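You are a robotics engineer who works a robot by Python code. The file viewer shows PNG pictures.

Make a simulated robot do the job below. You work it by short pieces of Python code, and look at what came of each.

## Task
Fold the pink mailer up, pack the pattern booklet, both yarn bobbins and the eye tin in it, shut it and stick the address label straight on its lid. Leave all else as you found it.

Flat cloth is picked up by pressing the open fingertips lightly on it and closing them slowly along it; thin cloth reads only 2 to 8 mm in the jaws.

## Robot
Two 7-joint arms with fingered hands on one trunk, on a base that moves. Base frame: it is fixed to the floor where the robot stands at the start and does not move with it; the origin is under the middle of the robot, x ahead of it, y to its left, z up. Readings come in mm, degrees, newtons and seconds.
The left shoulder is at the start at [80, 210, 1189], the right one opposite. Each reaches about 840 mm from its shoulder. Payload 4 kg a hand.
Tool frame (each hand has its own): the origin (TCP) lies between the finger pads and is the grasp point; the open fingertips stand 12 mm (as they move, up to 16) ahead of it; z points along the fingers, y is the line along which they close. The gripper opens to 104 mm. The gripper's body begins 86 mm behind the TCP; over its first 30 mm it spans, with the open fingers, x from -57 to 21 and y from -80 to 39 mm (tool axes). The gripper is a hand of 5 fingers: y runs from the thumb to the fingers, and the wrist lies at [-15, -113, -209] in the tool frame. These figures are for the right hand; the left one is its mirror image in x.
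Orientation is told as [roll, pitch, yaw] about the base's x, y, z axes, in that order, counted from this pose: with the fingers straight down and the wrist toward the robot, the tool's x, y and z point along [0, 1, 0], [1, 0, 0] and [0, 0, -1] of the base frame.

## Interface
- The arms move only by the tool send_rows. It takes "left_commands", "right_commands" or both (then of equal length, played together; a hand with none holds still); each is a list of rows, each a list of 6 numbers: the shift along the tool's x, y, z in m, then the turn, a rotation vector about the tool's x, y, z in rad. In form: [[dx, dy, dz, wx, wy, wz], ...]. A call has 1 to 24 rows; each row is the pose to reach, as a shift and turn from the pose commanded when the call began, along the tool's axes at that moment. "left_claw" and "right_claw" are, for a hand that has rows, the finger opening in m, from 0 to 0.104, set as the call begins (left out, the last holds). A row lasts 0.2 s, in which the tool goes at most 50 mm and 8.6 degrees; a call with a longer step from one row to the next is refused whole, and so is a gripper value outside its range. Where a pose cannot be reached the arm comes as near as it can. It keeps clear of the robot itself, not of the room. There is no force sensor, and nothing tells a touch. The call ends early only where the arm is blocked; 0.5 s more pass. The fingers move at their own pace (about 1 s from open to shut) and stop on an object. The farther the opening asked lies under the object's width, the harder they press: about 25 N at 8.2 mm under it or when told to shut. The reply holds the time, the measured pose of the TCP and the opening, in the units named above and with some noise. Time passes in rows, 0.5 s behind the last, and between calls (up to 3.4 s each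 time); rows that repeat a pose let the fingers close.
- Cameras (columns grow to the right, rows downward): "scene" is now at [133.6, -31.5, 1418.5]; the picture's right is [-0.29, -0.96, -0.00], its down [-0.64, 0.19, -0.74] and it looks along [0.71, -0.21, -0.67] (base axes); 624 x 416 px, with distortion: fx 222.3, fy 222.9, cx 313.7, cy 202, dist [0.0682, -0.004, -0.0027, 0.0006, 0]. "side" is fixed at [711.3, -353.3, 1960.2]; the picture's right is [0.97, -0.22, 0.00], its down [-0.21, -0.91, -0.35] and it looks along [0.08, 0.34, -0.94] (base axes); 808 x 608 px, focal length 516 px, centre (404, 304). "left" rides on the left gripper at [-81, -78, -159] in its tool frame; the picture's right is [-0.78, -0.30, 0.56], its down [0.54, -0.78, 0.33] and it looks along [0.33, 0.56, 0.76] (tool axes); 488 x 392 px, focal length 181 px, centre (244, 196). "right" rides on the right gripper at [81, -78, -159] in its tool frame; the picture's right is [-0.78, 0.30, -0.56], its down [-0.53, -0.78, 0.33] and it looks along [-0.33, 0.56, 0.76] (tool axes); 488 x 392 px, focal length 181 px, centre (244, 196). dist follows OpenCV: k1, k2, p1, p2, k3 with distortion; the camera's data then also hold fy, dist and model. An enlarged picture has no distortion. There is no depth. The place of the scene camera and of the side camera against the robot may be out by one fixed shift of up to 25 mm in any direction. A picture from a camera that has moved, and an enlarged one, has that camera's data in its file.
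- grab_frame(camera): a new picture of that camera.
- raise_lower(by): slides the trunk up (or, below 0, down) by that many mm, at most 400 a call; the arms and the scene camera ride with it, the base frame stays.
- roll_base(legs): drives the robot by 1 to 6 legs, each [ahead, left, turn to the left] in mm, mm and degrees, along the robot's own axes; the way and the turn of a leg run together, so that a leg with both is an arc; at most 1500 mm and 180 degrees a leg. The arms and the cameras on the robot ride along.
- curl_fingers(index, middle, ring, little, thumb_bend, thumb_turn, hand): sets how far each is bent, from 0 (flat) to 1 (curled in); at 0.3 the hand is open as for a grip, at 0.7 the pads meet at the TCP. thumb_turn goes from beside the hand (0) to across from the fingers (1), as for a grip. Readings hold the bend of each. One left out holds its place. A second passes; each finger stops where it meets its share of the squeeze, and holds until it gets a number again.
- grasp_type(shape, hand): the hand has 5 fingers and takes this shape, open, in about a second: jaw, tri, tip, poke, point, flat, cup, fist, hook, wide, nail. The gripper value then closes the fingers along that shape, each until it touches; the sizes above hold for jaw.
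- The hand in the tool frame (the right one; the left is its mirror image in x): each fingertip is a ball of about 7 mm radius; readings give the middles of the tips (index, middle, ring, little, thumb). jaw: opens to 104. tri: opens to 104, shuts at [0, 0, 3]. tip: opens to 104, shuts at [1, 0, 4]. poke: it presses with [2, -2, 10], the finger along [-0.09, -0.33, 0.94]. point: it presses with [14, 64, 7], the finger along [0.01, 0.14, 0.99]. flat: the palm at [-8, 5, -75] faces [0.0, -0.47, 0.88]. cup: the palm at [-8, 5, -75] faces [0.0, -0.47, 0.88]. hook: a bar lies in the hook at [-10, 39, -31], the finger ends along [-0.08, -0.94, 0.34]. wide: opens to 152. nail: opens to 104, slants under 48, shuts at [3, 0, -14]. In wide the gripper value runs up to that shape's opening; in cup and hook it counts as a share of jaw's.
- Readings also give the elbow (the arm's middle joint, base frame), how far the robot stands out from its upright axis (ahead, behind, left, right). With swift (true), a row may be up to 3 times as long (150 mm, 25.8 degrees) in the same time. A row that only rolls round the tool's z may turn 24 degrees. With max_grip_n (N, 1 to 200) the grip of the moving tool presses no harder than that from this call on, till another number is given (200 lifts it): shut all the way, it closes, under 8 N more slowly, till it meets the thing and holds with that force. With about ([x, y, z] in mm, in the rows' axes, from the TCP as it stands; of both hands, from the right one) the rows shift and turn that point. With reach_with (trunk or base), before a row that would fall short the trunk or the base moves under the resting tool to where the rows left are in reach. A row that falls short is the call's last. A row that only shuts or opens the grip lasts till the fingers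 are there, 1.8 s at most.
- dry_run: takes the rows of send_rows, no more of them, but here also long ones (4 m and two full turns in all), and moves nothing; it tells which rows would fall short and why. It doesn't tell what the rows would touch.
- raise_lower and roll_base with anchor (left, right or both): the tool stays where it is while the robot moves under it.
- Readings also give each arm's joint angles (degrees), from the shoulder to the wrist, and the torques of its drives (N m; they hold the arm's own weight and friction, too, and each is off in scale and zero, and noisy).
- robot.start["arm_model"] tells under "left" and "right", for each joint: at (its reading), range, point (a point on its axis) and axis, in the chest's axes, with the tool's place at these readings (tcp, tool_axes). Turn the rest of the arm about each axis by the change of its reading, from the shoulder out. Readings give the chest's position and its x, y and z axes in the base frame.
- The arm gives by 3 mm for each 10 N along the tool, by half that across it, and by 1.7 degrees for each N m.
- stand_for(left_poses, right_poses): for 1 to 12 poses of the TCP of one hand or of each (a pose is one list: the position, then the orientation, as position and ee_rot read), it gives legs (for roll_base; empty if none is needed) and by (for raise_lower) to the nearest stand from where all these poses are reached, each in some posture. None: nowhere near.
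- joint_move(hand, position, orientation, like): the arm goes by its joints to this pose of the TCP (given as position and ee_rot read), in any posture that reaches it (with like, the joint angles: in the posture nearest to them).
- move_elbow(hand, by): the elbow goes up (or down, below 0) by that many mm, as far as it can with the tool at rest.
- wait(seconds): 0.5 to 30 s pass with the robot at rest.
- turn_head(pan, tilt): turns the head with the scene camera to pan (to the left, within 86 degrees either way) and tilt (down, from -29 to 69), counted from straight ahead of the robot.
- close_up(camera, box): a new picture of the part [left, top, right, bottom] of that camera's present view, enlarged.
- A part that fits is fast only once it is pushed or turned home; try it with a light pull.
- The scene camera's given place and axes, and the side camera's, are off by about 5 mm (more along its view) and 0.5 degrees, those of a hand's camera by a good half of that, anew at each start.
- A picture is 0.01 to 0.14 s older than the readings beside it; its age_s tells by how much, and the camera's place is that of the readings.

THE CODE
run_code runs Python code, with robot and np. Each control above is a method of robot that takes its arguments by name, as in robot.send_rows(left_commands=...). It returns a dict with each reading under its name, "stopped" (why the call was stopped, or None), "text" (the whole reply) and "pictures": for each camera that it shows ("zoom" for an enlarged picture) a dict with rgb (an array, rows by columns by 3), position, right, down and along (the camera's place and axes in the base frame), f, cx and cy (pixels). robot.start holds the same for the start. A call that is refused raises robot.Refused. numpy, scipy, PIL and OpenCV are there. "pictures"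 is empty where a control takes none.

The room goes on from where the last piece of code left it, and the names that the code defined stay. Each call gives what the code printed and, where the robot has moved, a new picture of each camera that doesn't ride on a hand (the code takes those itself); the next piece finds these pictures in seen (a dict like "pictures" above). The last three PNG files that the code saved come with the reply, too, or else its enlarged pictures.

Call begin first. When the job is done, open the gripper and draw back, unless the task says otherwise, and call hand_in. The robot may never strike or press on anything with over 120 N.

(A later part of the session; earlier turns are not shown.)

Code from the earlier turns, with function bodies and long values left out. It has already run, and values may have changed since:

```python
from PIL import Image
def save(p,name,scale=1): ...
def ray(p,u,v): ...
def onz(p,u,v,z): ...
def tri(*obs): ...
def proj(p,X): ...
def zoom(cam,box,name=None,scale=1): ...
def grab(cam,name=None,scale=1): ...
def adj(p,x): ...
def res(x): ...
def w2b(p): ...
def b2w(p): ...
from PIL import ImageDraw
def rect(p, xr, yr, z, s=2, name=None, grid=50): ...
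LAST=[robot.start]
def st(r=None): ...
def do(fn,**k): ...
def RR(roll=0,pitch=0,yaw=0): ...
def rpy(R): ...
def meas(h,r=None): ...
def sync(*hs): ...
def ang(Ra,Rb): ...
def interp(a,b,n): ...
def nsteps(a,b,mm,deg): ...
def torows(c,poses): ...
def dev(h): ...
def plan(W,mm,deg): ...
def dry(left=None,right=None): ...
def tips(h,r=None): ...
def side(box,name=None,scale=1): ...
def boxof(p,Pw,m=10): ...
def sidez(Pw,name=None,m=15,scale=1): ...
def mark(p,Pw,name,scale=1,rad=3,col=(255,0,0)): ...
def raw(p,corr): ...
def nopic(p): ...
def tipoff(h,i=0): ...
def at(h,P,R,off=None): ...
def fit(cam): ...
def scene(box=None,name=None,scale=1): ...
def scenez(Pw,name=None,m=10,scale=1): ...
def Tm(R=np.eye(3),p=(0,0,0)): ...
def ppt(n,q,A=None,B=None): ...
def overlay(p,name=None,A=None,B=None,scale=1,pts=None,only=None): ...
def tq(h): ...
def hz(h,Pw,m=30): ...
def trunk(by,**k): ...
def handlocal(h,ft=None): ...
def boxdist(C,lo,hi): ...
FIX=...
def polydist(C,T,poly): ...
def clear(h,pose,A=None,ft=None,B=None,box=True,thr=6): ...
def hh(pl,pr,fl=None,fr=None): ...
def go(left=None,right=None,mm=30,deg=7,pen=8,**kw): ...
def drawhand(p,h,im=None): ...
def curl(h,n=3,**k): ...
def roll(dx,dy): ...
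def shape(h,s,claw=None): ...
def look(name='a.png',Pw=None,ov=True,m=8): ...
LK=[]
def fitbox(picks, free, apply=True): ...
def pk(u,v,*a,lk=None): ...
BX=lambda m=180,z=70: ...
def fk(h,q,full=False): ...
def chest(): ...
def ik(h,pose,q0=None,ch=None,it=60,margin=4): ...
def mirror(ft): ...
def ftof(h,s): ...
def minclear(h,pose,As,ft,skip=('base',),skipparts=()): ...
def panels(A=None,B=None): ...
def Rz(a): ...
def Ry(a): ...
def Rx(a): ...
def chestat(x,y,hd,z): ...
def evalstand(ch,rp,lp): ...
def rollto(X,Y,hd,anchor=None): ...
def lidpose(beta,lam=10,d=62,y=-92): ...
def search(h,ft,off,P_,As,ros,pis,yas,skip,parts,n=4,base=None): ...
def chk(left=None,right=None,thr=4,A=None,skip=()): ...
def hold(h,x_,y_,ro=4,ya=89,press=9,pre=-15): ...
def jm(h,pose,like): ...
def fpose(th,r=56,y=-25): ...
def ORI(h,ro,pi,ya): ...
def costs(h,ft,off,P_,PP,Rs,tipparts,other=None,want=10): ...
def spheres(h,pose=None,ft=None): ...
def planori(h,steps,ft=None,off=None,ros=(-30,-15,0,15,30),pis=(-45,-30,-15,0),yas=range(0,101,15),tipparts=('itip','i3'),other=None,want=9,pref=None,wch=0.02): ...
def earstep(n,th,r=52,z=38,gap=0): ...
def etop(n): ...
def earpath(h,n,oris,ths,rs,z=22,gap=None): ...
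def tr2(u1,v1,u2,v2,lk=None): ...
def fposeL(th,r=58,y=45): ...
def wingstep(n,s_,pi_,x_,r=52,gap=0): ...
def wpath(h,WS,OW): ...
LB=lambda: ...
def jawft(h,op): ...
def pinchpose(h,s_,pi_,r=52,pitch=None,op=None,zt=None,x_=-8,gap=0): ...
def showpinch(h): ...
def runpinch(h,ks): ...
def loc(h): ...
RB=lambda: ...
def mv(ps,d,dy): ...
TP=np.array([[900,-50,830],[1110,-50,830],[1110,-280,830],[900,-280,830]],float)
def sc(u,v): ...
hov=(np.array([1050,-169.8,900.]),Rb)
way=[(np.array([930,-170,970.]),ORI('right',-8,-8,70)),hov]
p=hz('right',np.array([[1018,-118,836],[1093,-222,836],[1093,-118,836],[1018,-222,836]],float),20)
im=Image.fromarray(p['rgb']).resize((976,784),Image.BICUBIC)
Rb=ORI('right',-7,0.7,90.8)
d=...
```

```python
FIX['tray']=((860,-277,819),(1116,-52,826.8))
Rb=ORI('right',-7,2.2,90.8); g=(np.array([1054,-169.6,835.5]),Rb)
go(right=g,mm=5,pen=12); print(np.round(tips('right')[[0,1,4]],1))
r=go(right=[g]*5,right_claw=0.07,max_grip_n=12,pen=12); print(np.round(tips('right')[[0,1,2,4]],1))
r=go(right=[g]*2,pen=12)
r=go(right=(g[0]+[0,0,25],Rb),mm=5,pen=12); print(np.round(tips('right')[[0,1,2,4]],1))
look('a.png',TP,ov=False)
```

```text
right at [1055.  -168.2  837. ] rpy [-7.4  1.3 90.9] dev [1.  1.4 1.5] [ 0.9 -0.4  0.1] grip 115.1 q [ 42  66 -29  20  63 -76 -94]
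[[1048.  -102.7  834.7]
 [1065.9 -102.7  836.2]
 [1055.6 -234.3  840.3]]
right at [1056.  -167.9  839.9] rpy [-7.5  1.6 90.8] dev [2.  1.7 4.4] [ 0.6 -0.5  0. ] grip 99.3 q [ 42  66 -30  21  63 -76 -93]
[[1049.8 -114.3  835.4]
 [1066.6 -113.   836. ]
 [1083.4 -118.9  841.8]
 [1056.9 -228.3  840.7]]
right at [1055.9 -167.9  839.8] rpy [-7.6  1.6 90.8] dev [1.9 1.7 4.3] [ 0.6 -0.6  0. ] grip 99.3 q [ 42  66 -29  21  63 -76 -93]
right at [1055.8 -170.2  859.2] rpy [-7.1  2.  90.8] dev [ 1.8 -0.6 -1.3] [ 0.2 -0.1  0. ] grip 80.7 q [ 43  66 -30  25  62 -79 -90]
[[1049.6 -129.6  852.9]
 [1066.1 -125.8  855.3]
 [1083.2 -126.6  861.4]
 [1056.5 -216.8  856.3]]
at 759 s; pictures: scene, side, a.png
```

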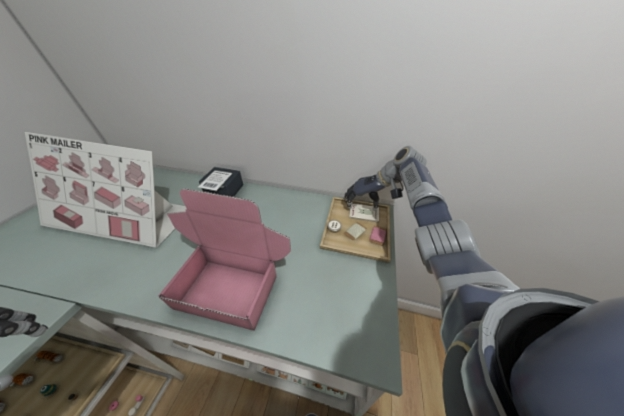

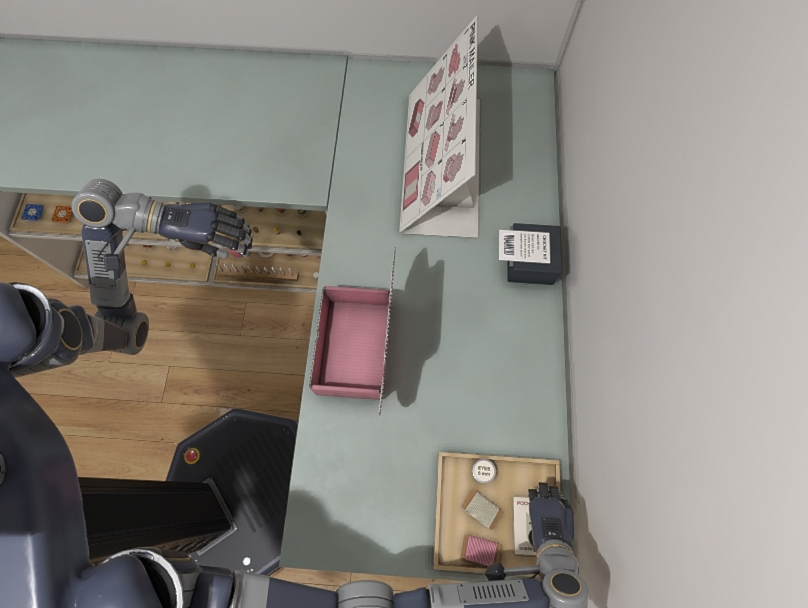

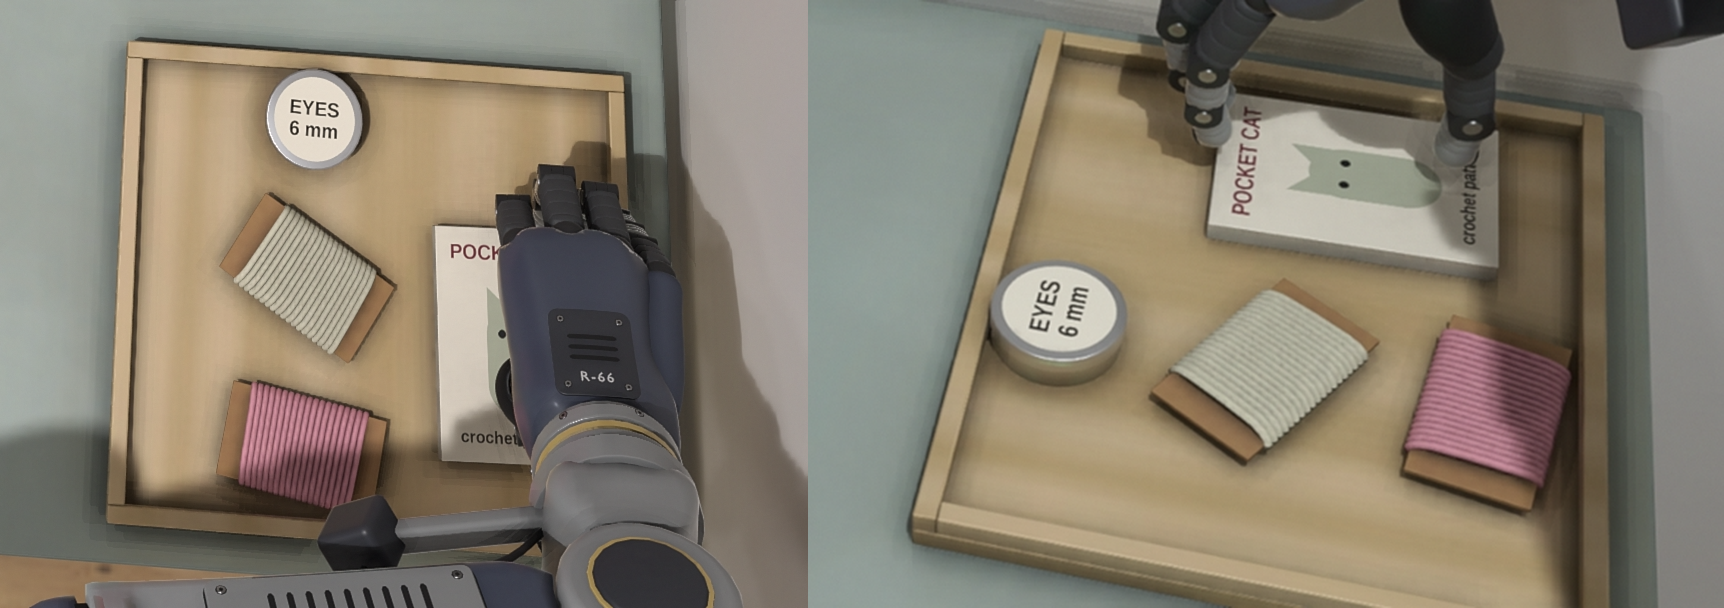

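```python
for n,q in dict(bkFL=(434,225,1208,224),bkFR=(440,460,1497,269)).items(): print(n,*tr2(*q))
for op in (0.104,0.118):
    r=go(right=[(np.array([1054,-183,862.]),Rb)]*4,right_claw=op,max_grip_n=12,quiet=True); print(r['right_grip_width'],r['right_fingertips'])
Rb=ORI('right',-6,4.3,90.8)
go(right=[(np.array([1054,-182,850.]),Rb)],mm=6); print(np.round(tips('right')[[0,1,4]],1))
for z in (841,838,835,833):
    go(right=(np.array([1054,-182,z]),Rb),mm=5,quiet=True,pen=12); d=dev('right')
    print(z,np.round(d[0],1),np.round(d[1],1),np.round(tips('right')[[0,1,4]],1).tolist())
    if d[0][2]>1.: break
look('a.png',np.array([[1010,-100,830],[1100,-270,860]],float),ov=False)
```

```text
bkFL [1016.8 -131.7  835.7] [0.2, 0.2]
bkFR [1019.9 -236.2  835.3] [0.5, 0.5]
104.5 [[5.6, 58.1, 3.2], [-10.9, 58.7, 3.3], [-28.0, 60.5, 0.5], [-43.1, 57.1, -19.2], [0.6, -59.6, 1.4]]
116.9 [[6.2, 64.3, -1.1], [-10.8, 66.3, -0.8], [-27.2, 66.9, -4.1], [-43.1, 64.4, -23.9], [-0.1, -65.9, -2.2]]
right at [1056.  -179.4  848.7] rpy [-6.2  4.1 90.8] dev [ 2.   2.6 -1.3] [ 0.2 -0.2  0. ] grip 116.9 q [ 44  67 -33  22  63 -78 -91]
[[1048.8 -115.3  844.5]
 [1065.7 -113.   845.9]
 [1056.8 -245.   855.6]]
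841 [ 2.3  0.9 -1.1] [ 0.5 -0.2  0. ] [[1049.1, -117.0, 836.1], [1066.0, -114.7, 837.5], [1057.1, -246.7, 846.5]]
838 [ 1.5 -0.   1. ] [ 0.5 -0.4  0. ] [[1048.4, -118.0, 835.1], [1065.3, -115.6, 836.6], [1056.3, -247.6, 845.6]]
835 [ 0.5 -0.4  3.6] [ 0.8 -0.3  0. ] [[1047.3, -118.3, 835.1], [1064.2, -115.9, 836.5], [1055.3, -248.0, 844.8]]
at 764 s; pictures: scene, side, a.png
```

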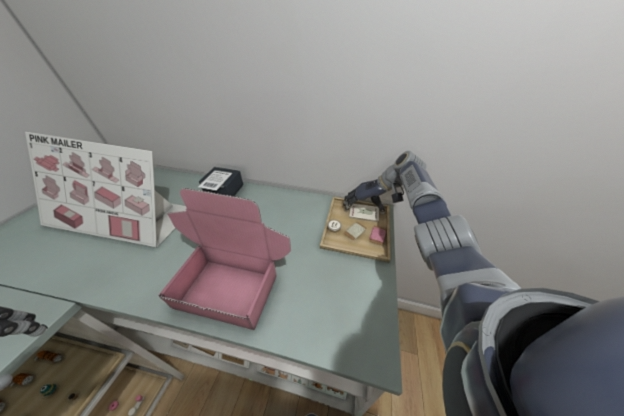

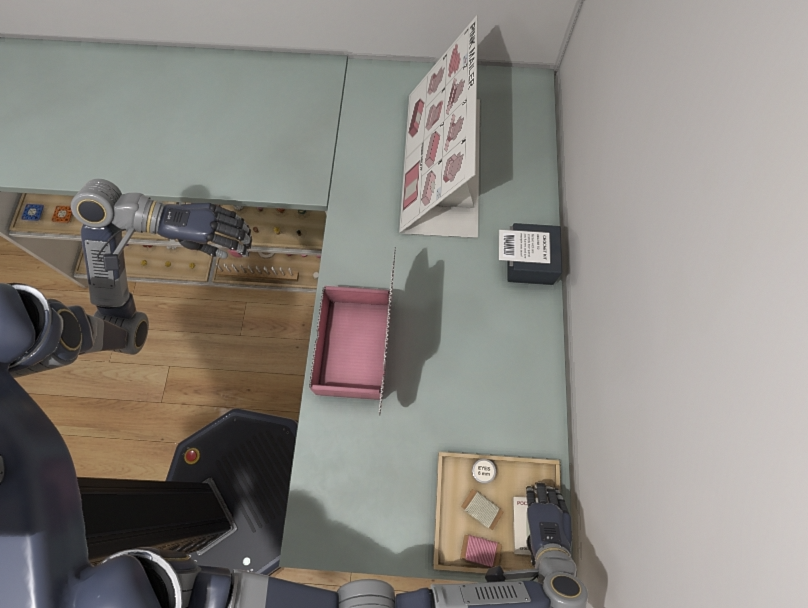

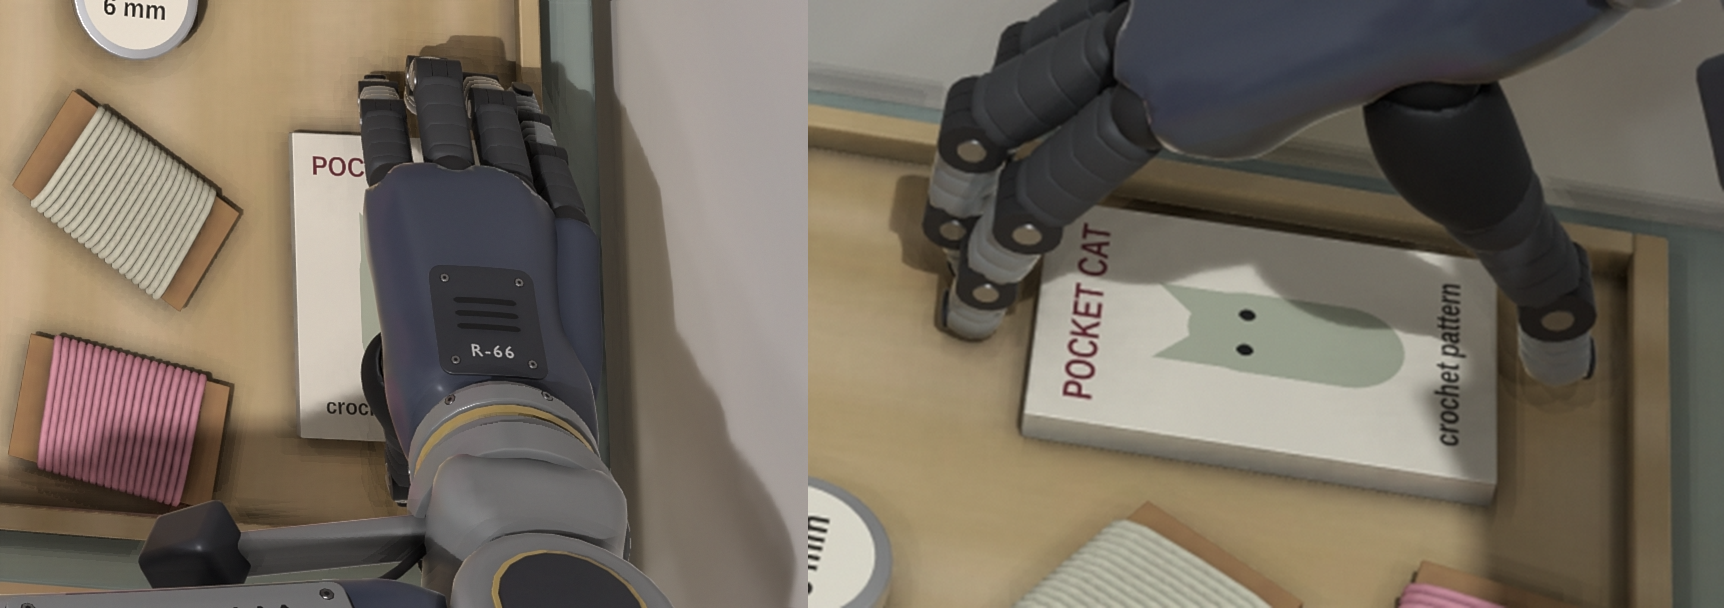

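```python
Rb=ORI('right',-5,-1.3,90.8)
go(right=[(np.array([1054,-184,846.]),Rb)],mm=6,deg=3); print(np.round(tips('right')[[0,1,4]],1))
for z in (839,836,834,832):
    go(right=(np.array([1054,-184,z]),Rb),mm=5,quiet=True,pen=12); d=dev('right')
    print(z,np.round(d[0],1),np.round(d[1],1),np.round(tips('right')[[0,1,4]],1).tolist())
    if d[0][2]>.6: break
look('a.png',np.array([[1010,-100,830],[1100,-270,860]],float),ov=False)
```

```text
right at [1057.1 -183.7  845.3] rpy [-5.2 -1.4 90.8] dev [ 3.1  0.3 -0.7] [ 0.1 -0.2 -0. ] grip 117.6 q [ 44  69 -29  16  66 -79 -97]
[[1049.9 -119.5  847.4]
 [1066.8 -117.3  848.7]
 [1057.9 -249.6  845.9]]
839 [ 1.2  0.5 -2.6] [ 0.1 -0.1 -0. ] [[1048.0, -119.3, 838.5], [1064.9, -117.1, 839.8], [1056.0, -249.4, 837.0]]
836 [ 1.8  0.1 -1.1] [-0.1 -0.2 -0.1] [[1048.8, -119.8, 836.8], [1065.7, -117.6, 838.1], [1056.5, -249.9, 835.7]]
834 [ 1.3 -2.  -0.3] [-0.2 -0.2 -0. ] [[1048.1, -121.8, 835.5], [1065.0, -119.6, 836.7], [1055.8, -253.1, 835.8]]
832 [ 1.5 -1.1  1.6] [-0.6 -0.3 -0.1] [[1049.2, -125.3, 832.8], [1066.4, -120.9, 835.1], [1056.1, -248.6, 834.7]]
at 767 s; pictures: scene, side, a.png
```

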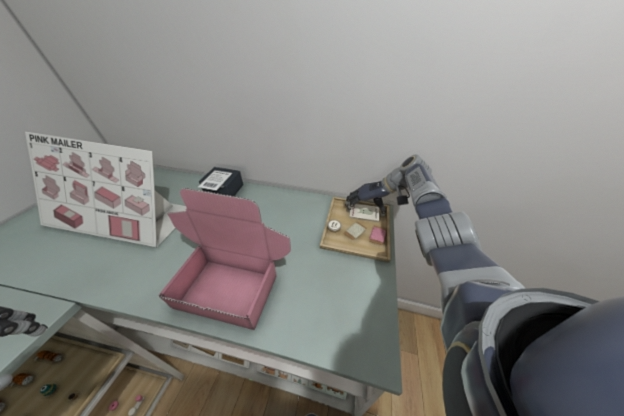

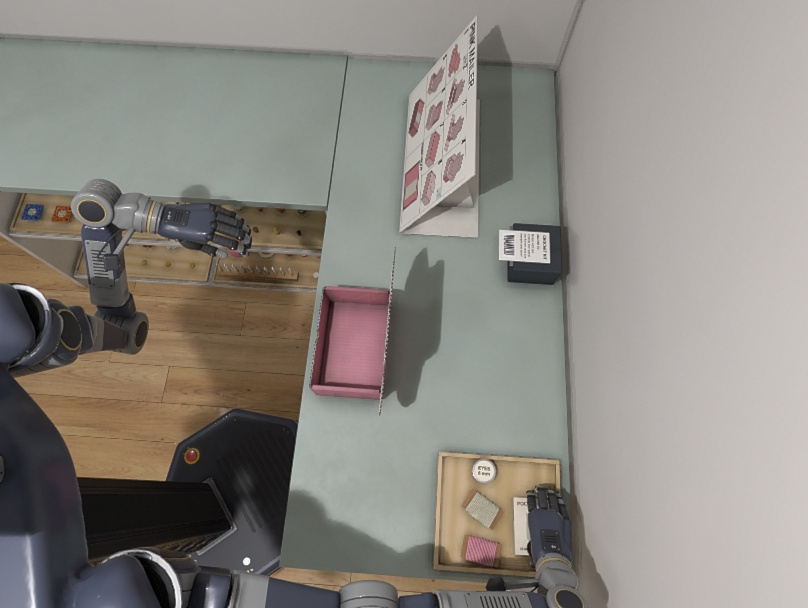

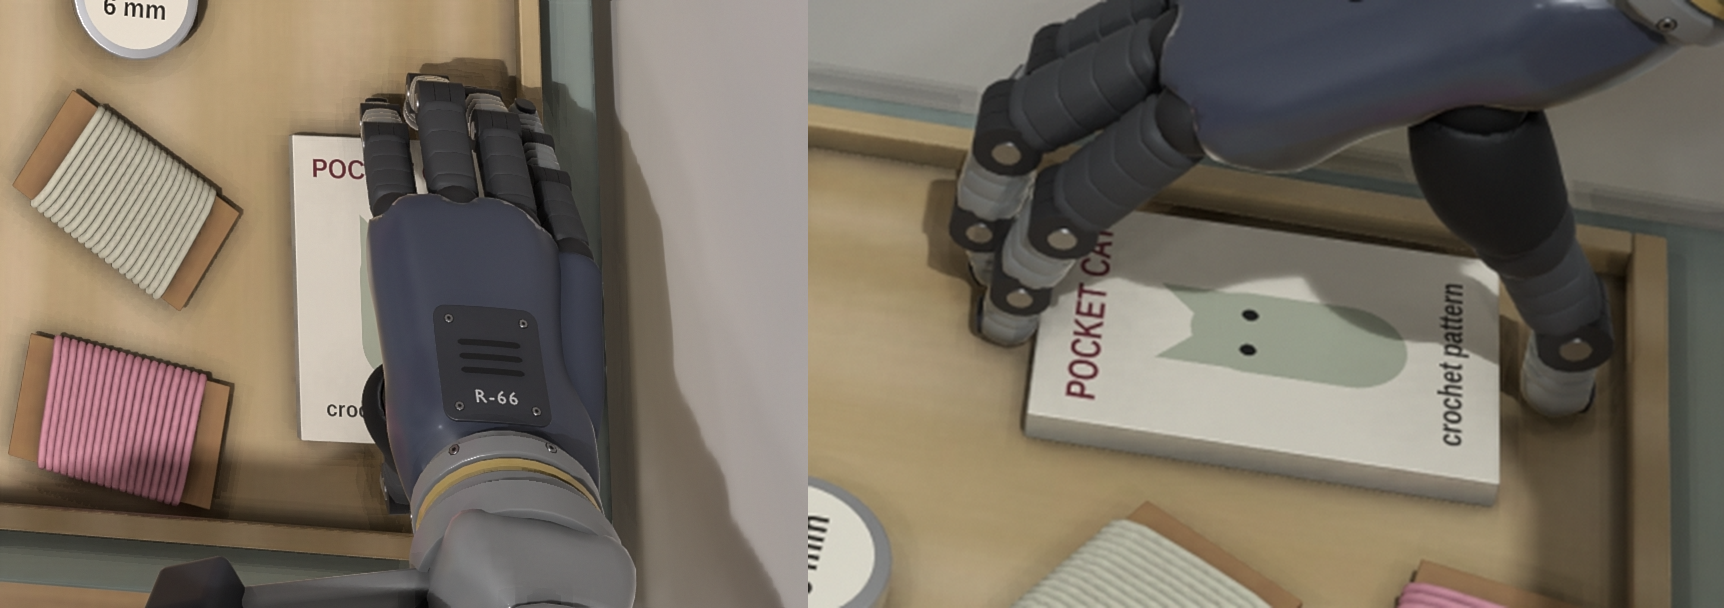

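```python
g=(np.array([1054,-183.5,835.]),Rb)
r=go(right=[g]*6,right_claw=0.085,max_grip_n=10,pen=12); print(np.round(tips('right')[[0,1,2,4]],1))
r=go(right=[g]*2,pen=12)
r=go(right=(g[0]+[0,0,10],Rb),mm=3,pen=12); print(np.round(tips('right')[[0,1,2,4]],1))
r=go(right=(g[0]+[-3,0,28],Rb),mm=6,pen=12); print(np.round(tips('right')[[0,1,2,4]],1))
look('a.png',np.array([[1010,-100,830],[1100,-270,880]],float),ov=False)
```

```text
right at [1055.7 -183.   836.8] rpy [-5.4 -1.1 90.8] dev [1.7 0.5 1.8] [-0.2 -0.4 -0. ] grip 97.0 q [ 43  69 -29  13  66 -77 -98]
[[1049.  -125.8  833.8]
 [1065.9 -125.1  836. ]
 [1083.4 -126.3  841.4]
 [1058.6 -243.   834.7]]
right at [1056.1 -184.3  838.2] rpy [-5.4 -1.1 90.8] dev [ 2.1 -0.8  3.2] [-0.2 -0.4 -0. ] grip 94.4 q [ 43  69 -29  13  66 -77 -98]
right at [1054.6 -184.1  842.5] rpy [-5.2 -1.2 90.6] dev [ 0.6 -0.6 -2.5] [-0.1 -0.2 -0.2] grip 97.4 q [ 43  68 -29  15  66 -78 -97]
[[1049.4 -128.   840.3]
 [1065.6 -127.1  841.7]
 [1081.8 -129.2  846. ]
 [1054.7 -243.1  839.7]]
right at [1052.4 -183.4  862. ] rpy [-5.2 -1.2 90.7] dev [ 1.4  0.1 -1. ] [-0.1 -0.2 -0.1] grip 96.5 q [ 45  68 -29  21  65 -81 -93]
[[1046.3 -127.7  859.6]
 [1063.3 -126.4  861.2]
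 [1080.4 -127.8  865.1]
 [1054.  -241.2  858.3]]
at 772 s; pictures: scene, side, a.png
```

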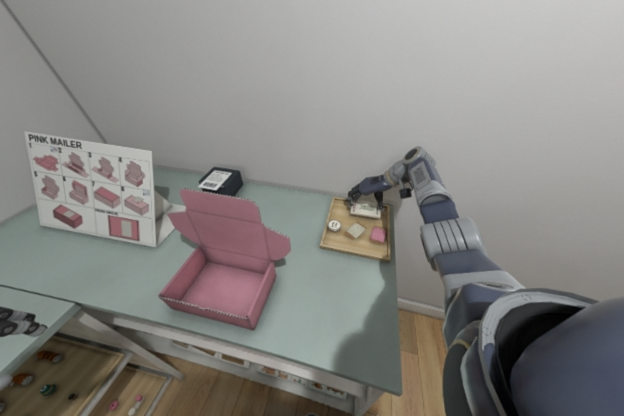

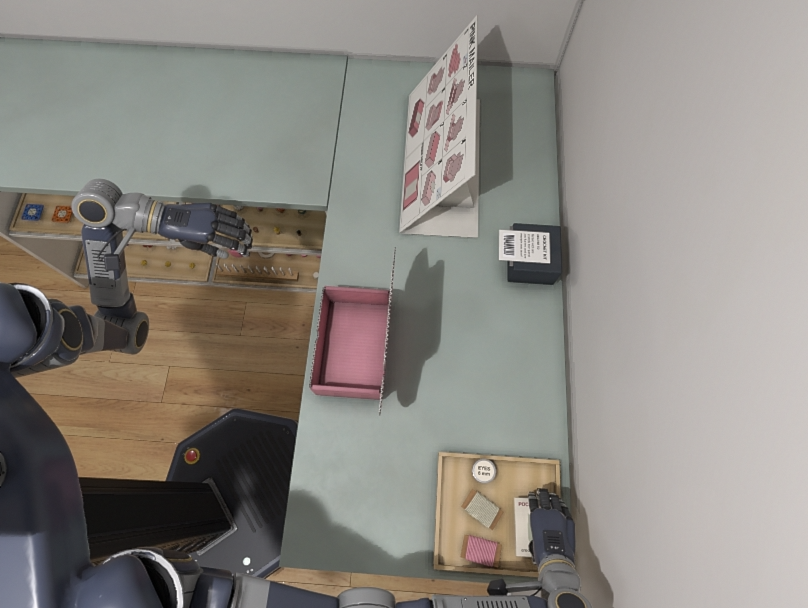

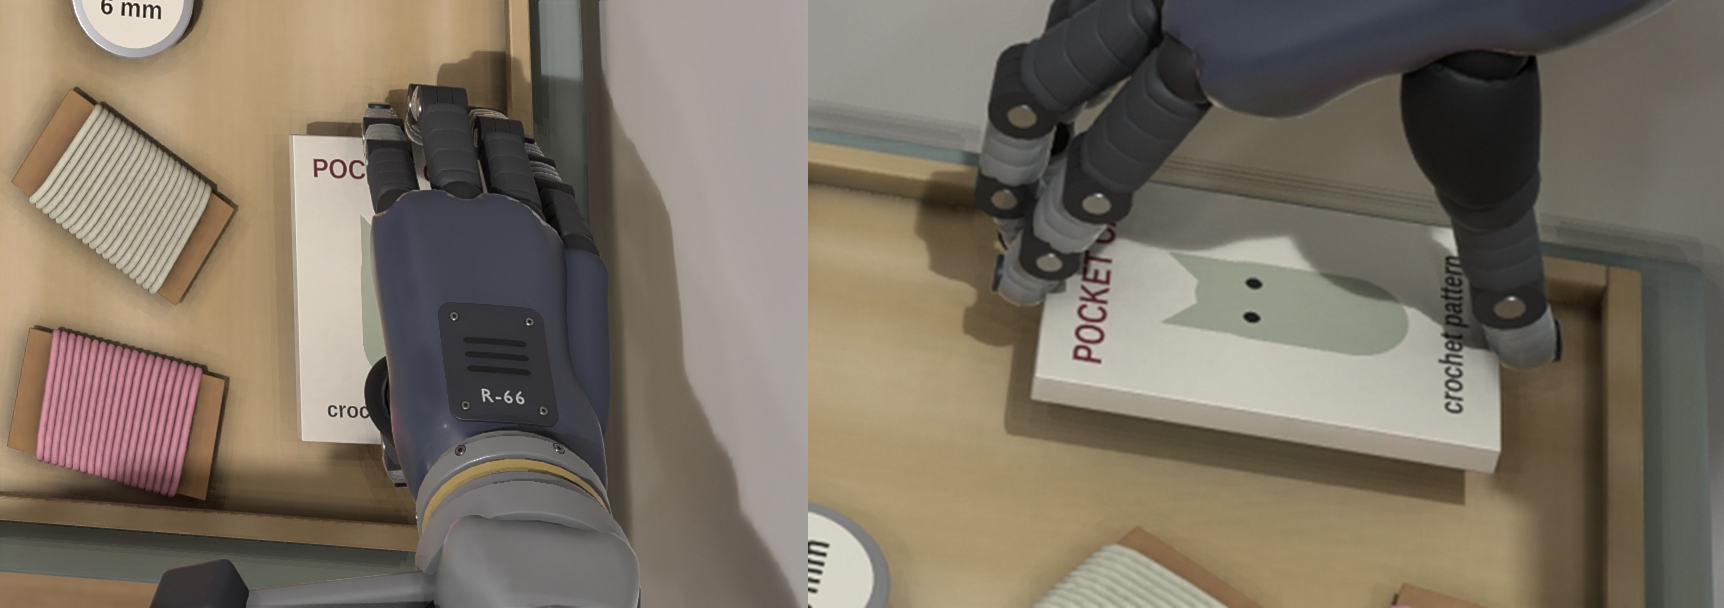

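```python
Rb2=ORI('right',-5,-1.3,90)
ftw=[[6,62,0],[-11,63,0],[-27,64,-3],[-43,62,-22],[0,-63,0]]
for y_ in (-20,-15,-10): print(y_,clear('right',(ppt('base',(0,y_,9)),Rb2),ft=ftw,thr=10))
way=[(np.array([1000,-180,895.]),Rb2),(np.array([800,-160,905.]),Rb2),(np.array([655,-110,935.]),Rb2),(ppt('base',(-3,-15,118)),Rb2)]
chk(right=way); dry(right=way)
go(right=way,mm=22)
look('a.png',BX(30,120))
```

```text
-20 [('table', 'ttip', 1.9), ('base', 'ttip', -1.0)]
-15 [('table', 'ttip', 1.9), ('base', 'ttip', -1.0)]
-10 [('table', 'ttip', 1.9), ('base', 'ttip', -1.0)]
chk {} hands ('itip', 'palm', 189.2)
every row is in reach
right fingertips at the last pose, as now bent (base frame): [[683.0, 1.0, 936.0], [699.0, -3.0, 937.0], [715.0, -10.0, 941.0], [726.0, -19.0, 958.0], [656.0, -110.0, 935.0]]
right at [658.3 145.6 939.3] rpy [-5.2 -1.5 89.6] dev [1.5 1.5 0. ] [ 0.2 -0.2 -0.4] grip 85.0 q [ 13  43 -51  98  34 -83  -2]
at 780 s; pictures: scene, side, a.png
```

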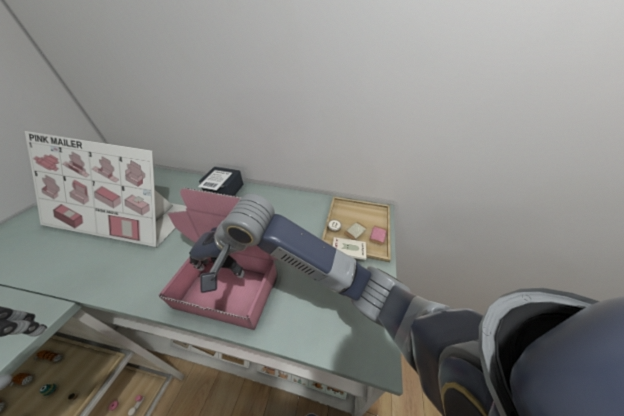

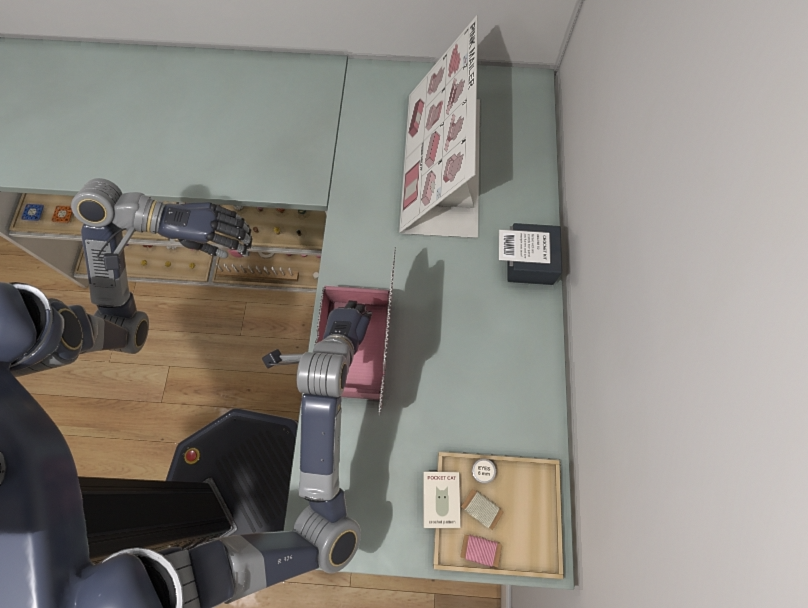

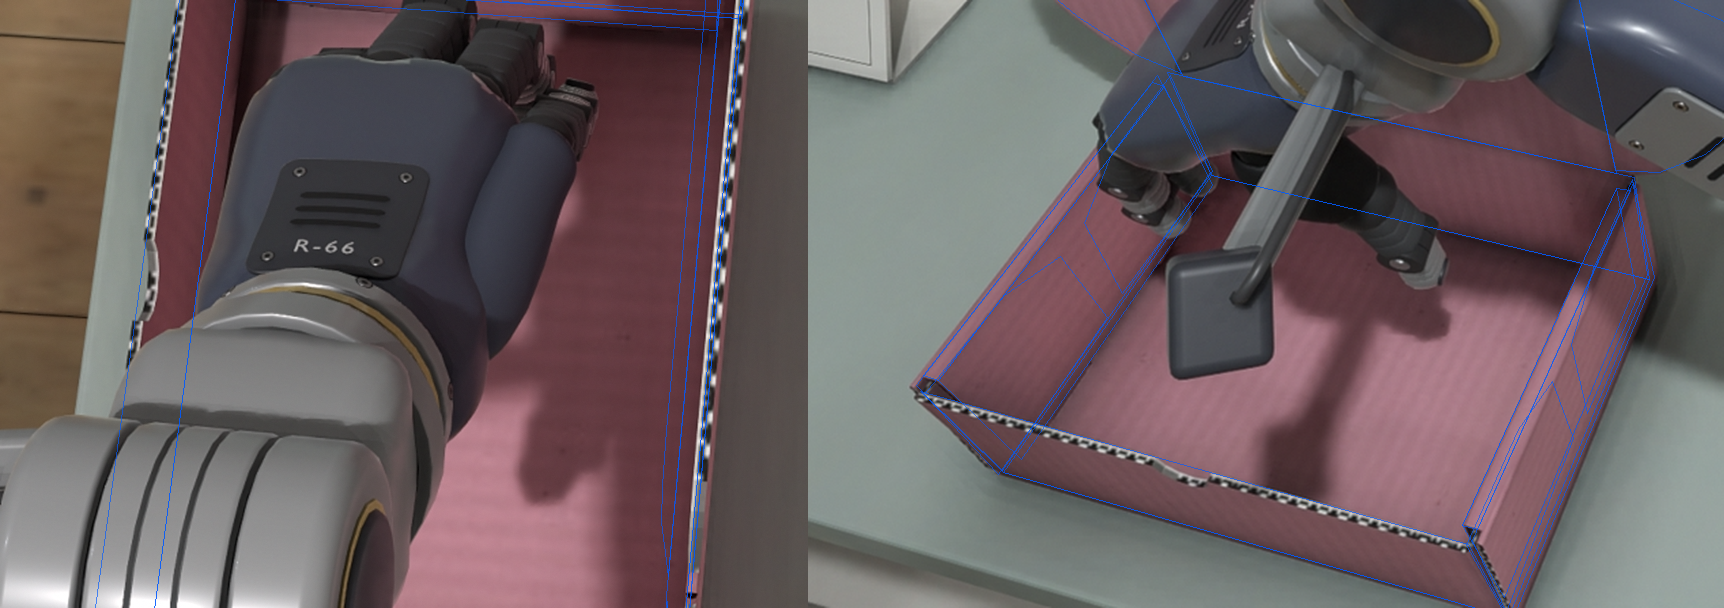

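```python
go(right=[(np.array([640,-60,960.]),Rb2),(np.array([660,-170,975.]),ORI('right',0,-15,45))],right_claw=0.104,mm=25)
TP2=np.array([[820,-50,830],[1010,-50,830],[1010,-280,830],[820,-280,830]],float)
look('a.png',TP2,ov=False); lk1=list(LK)
look('b.png')
p=hz('right',np.array([[830,-100,836],[910,-210,836],[910,-100,836],[830,-210,836]],float),20); Image.fromarray(p['rgb']).resize((976,784),Image.BICUBIC).save('h.png')
```

```text
right at [649.9 -99.2 963.9] rpy [-4.6 -7.  73.5] dev [-10.1  70.8 -11.1] [-9.3  0.2 27.6] grip 104.8 q [  61    1  -48  144   30 -107  -30]
at 783 s; pictures: scene, side, a.png, b.png, h.png
```

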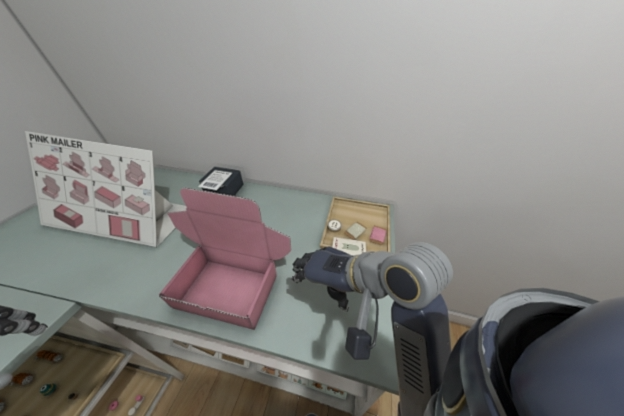

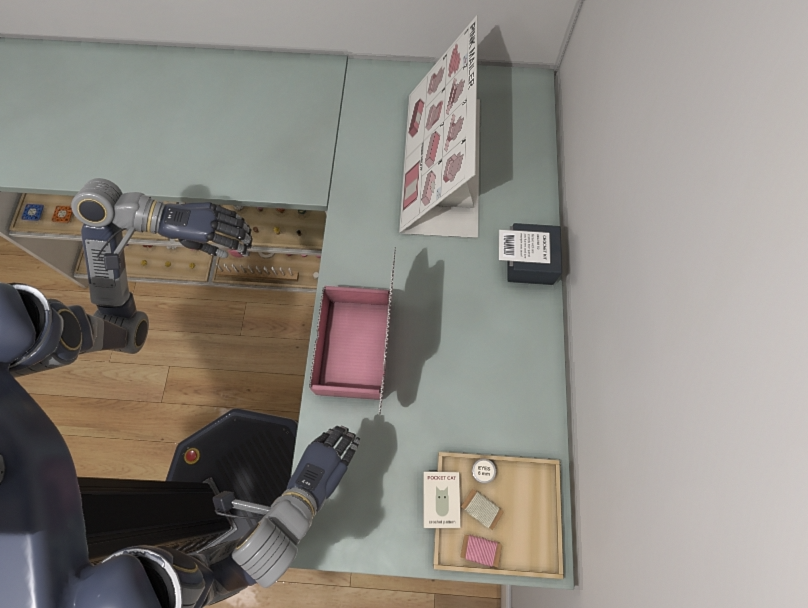

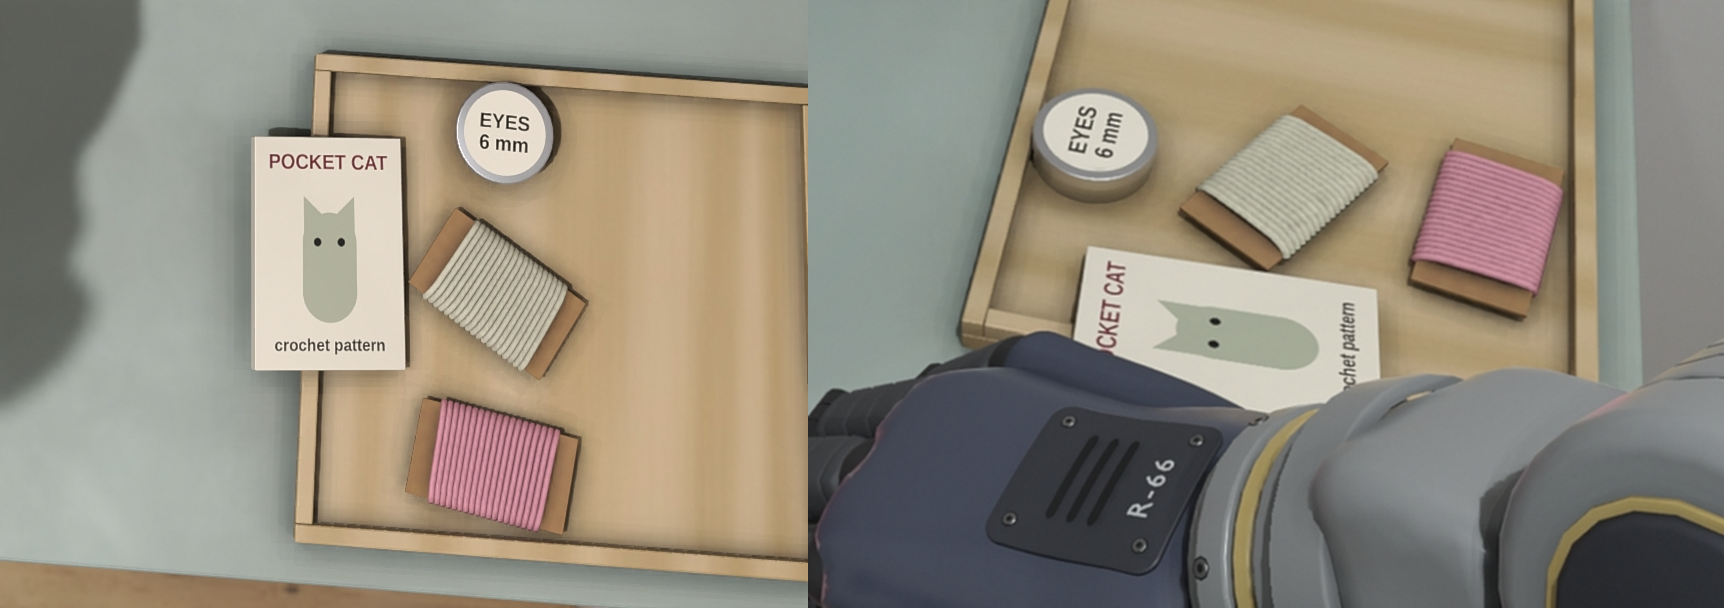

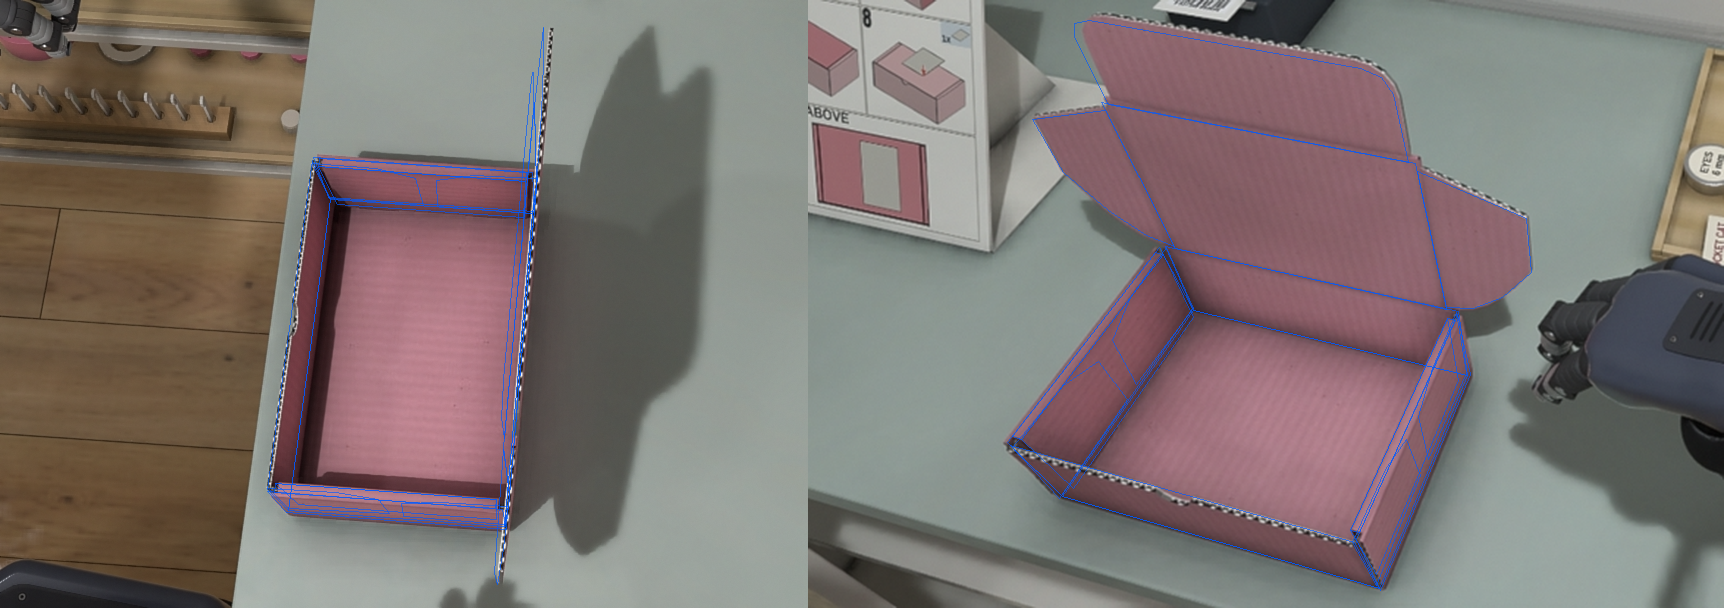

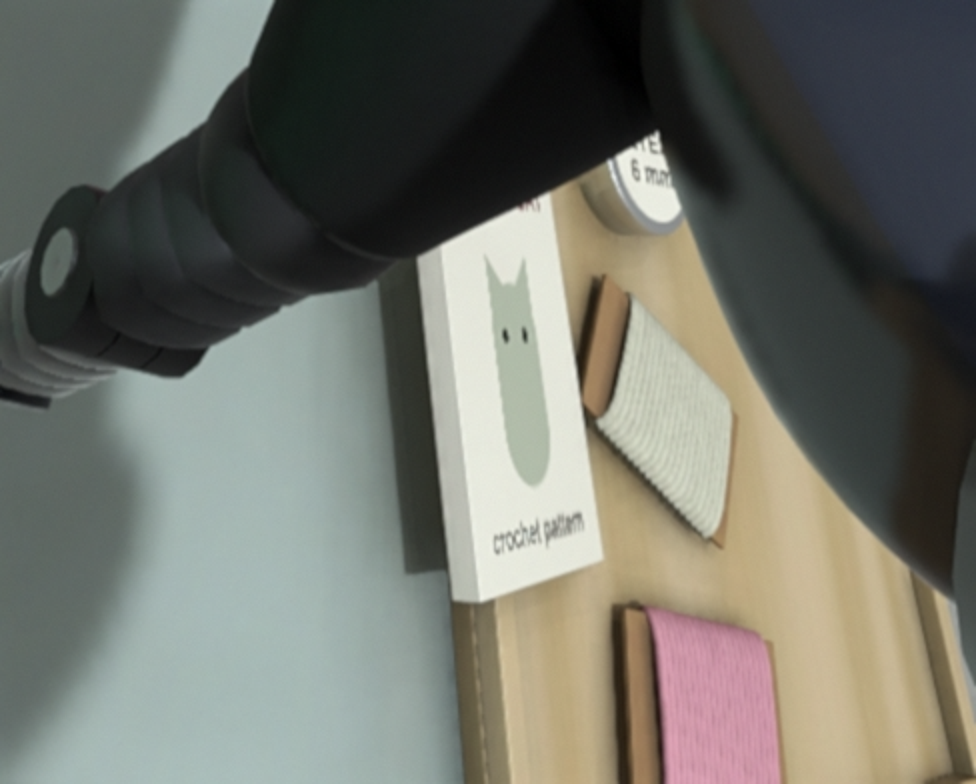

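```python
sync('right')
_do0=do
def short(r): return 'short' in r['text'] or 'reach' in r['text']
print(LAST[0]['text'][:300])
Rb=ORI('right',0,-1.3,88)
go(right=[(np.array([760,-130,960.]),ORI('right',0,-5,80)),(np.array([886,-145,915.]),Rb)],right_claw=0.12,mm=25)
TP3=np.array([[820,-80,830],[930,-80,830],[930,-220,830],[820,-220,850]],float)
look('a.png',TP3,ov=False)
p=hz('right',np.array([[830,-90,836],[910,-200,836],[910,-90,836],[830,-200,846]],float),15); Image.fromarray(p['rgb']).resize((976,784),Image.BICUBIC).save('h.png')
for uv,z in (((255,138),853),((401,139),835),((405,369),835),((255,369),853)): print(b2w(onz(lk1[0],*uv,z)))
```

```text
time_s: 782.9
left_position: [494.2, 133.2, 1045.6]
left_ee_rot: [-0.2, -30.1, -18.2]
left_grip_width: 45.3
left_shape: jaw
left_bend: [0.53, 0.53, 0.53, 0.53, 0.52, 1.0]
left_fingertips: [[-5.1, 29.9, 4.0], [11.0, 29.1, 4.1], [26.5, 30.2, 0.0], [42.1, 31.5, -12.2], [0.1, -31.0, 2.3]]
left_joint ang
right at [ 885.2 -145.4  915.2] rpy [ 0.  -1.2 88.1] dev [-0.8 -0.4  0.2] [-0.1  0.   0.1] grip 114.7 q [ 59  43 -38  83  63 -97 -56]
[833.39 -98.32 853.  ]
[906.04 -92.86 835.  ]
[ 911.76 -197.12  835.  ]
[ 839.55 -201.3   853.  ]
at 786 s; pictures: scene, side, a.png, h.png
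```

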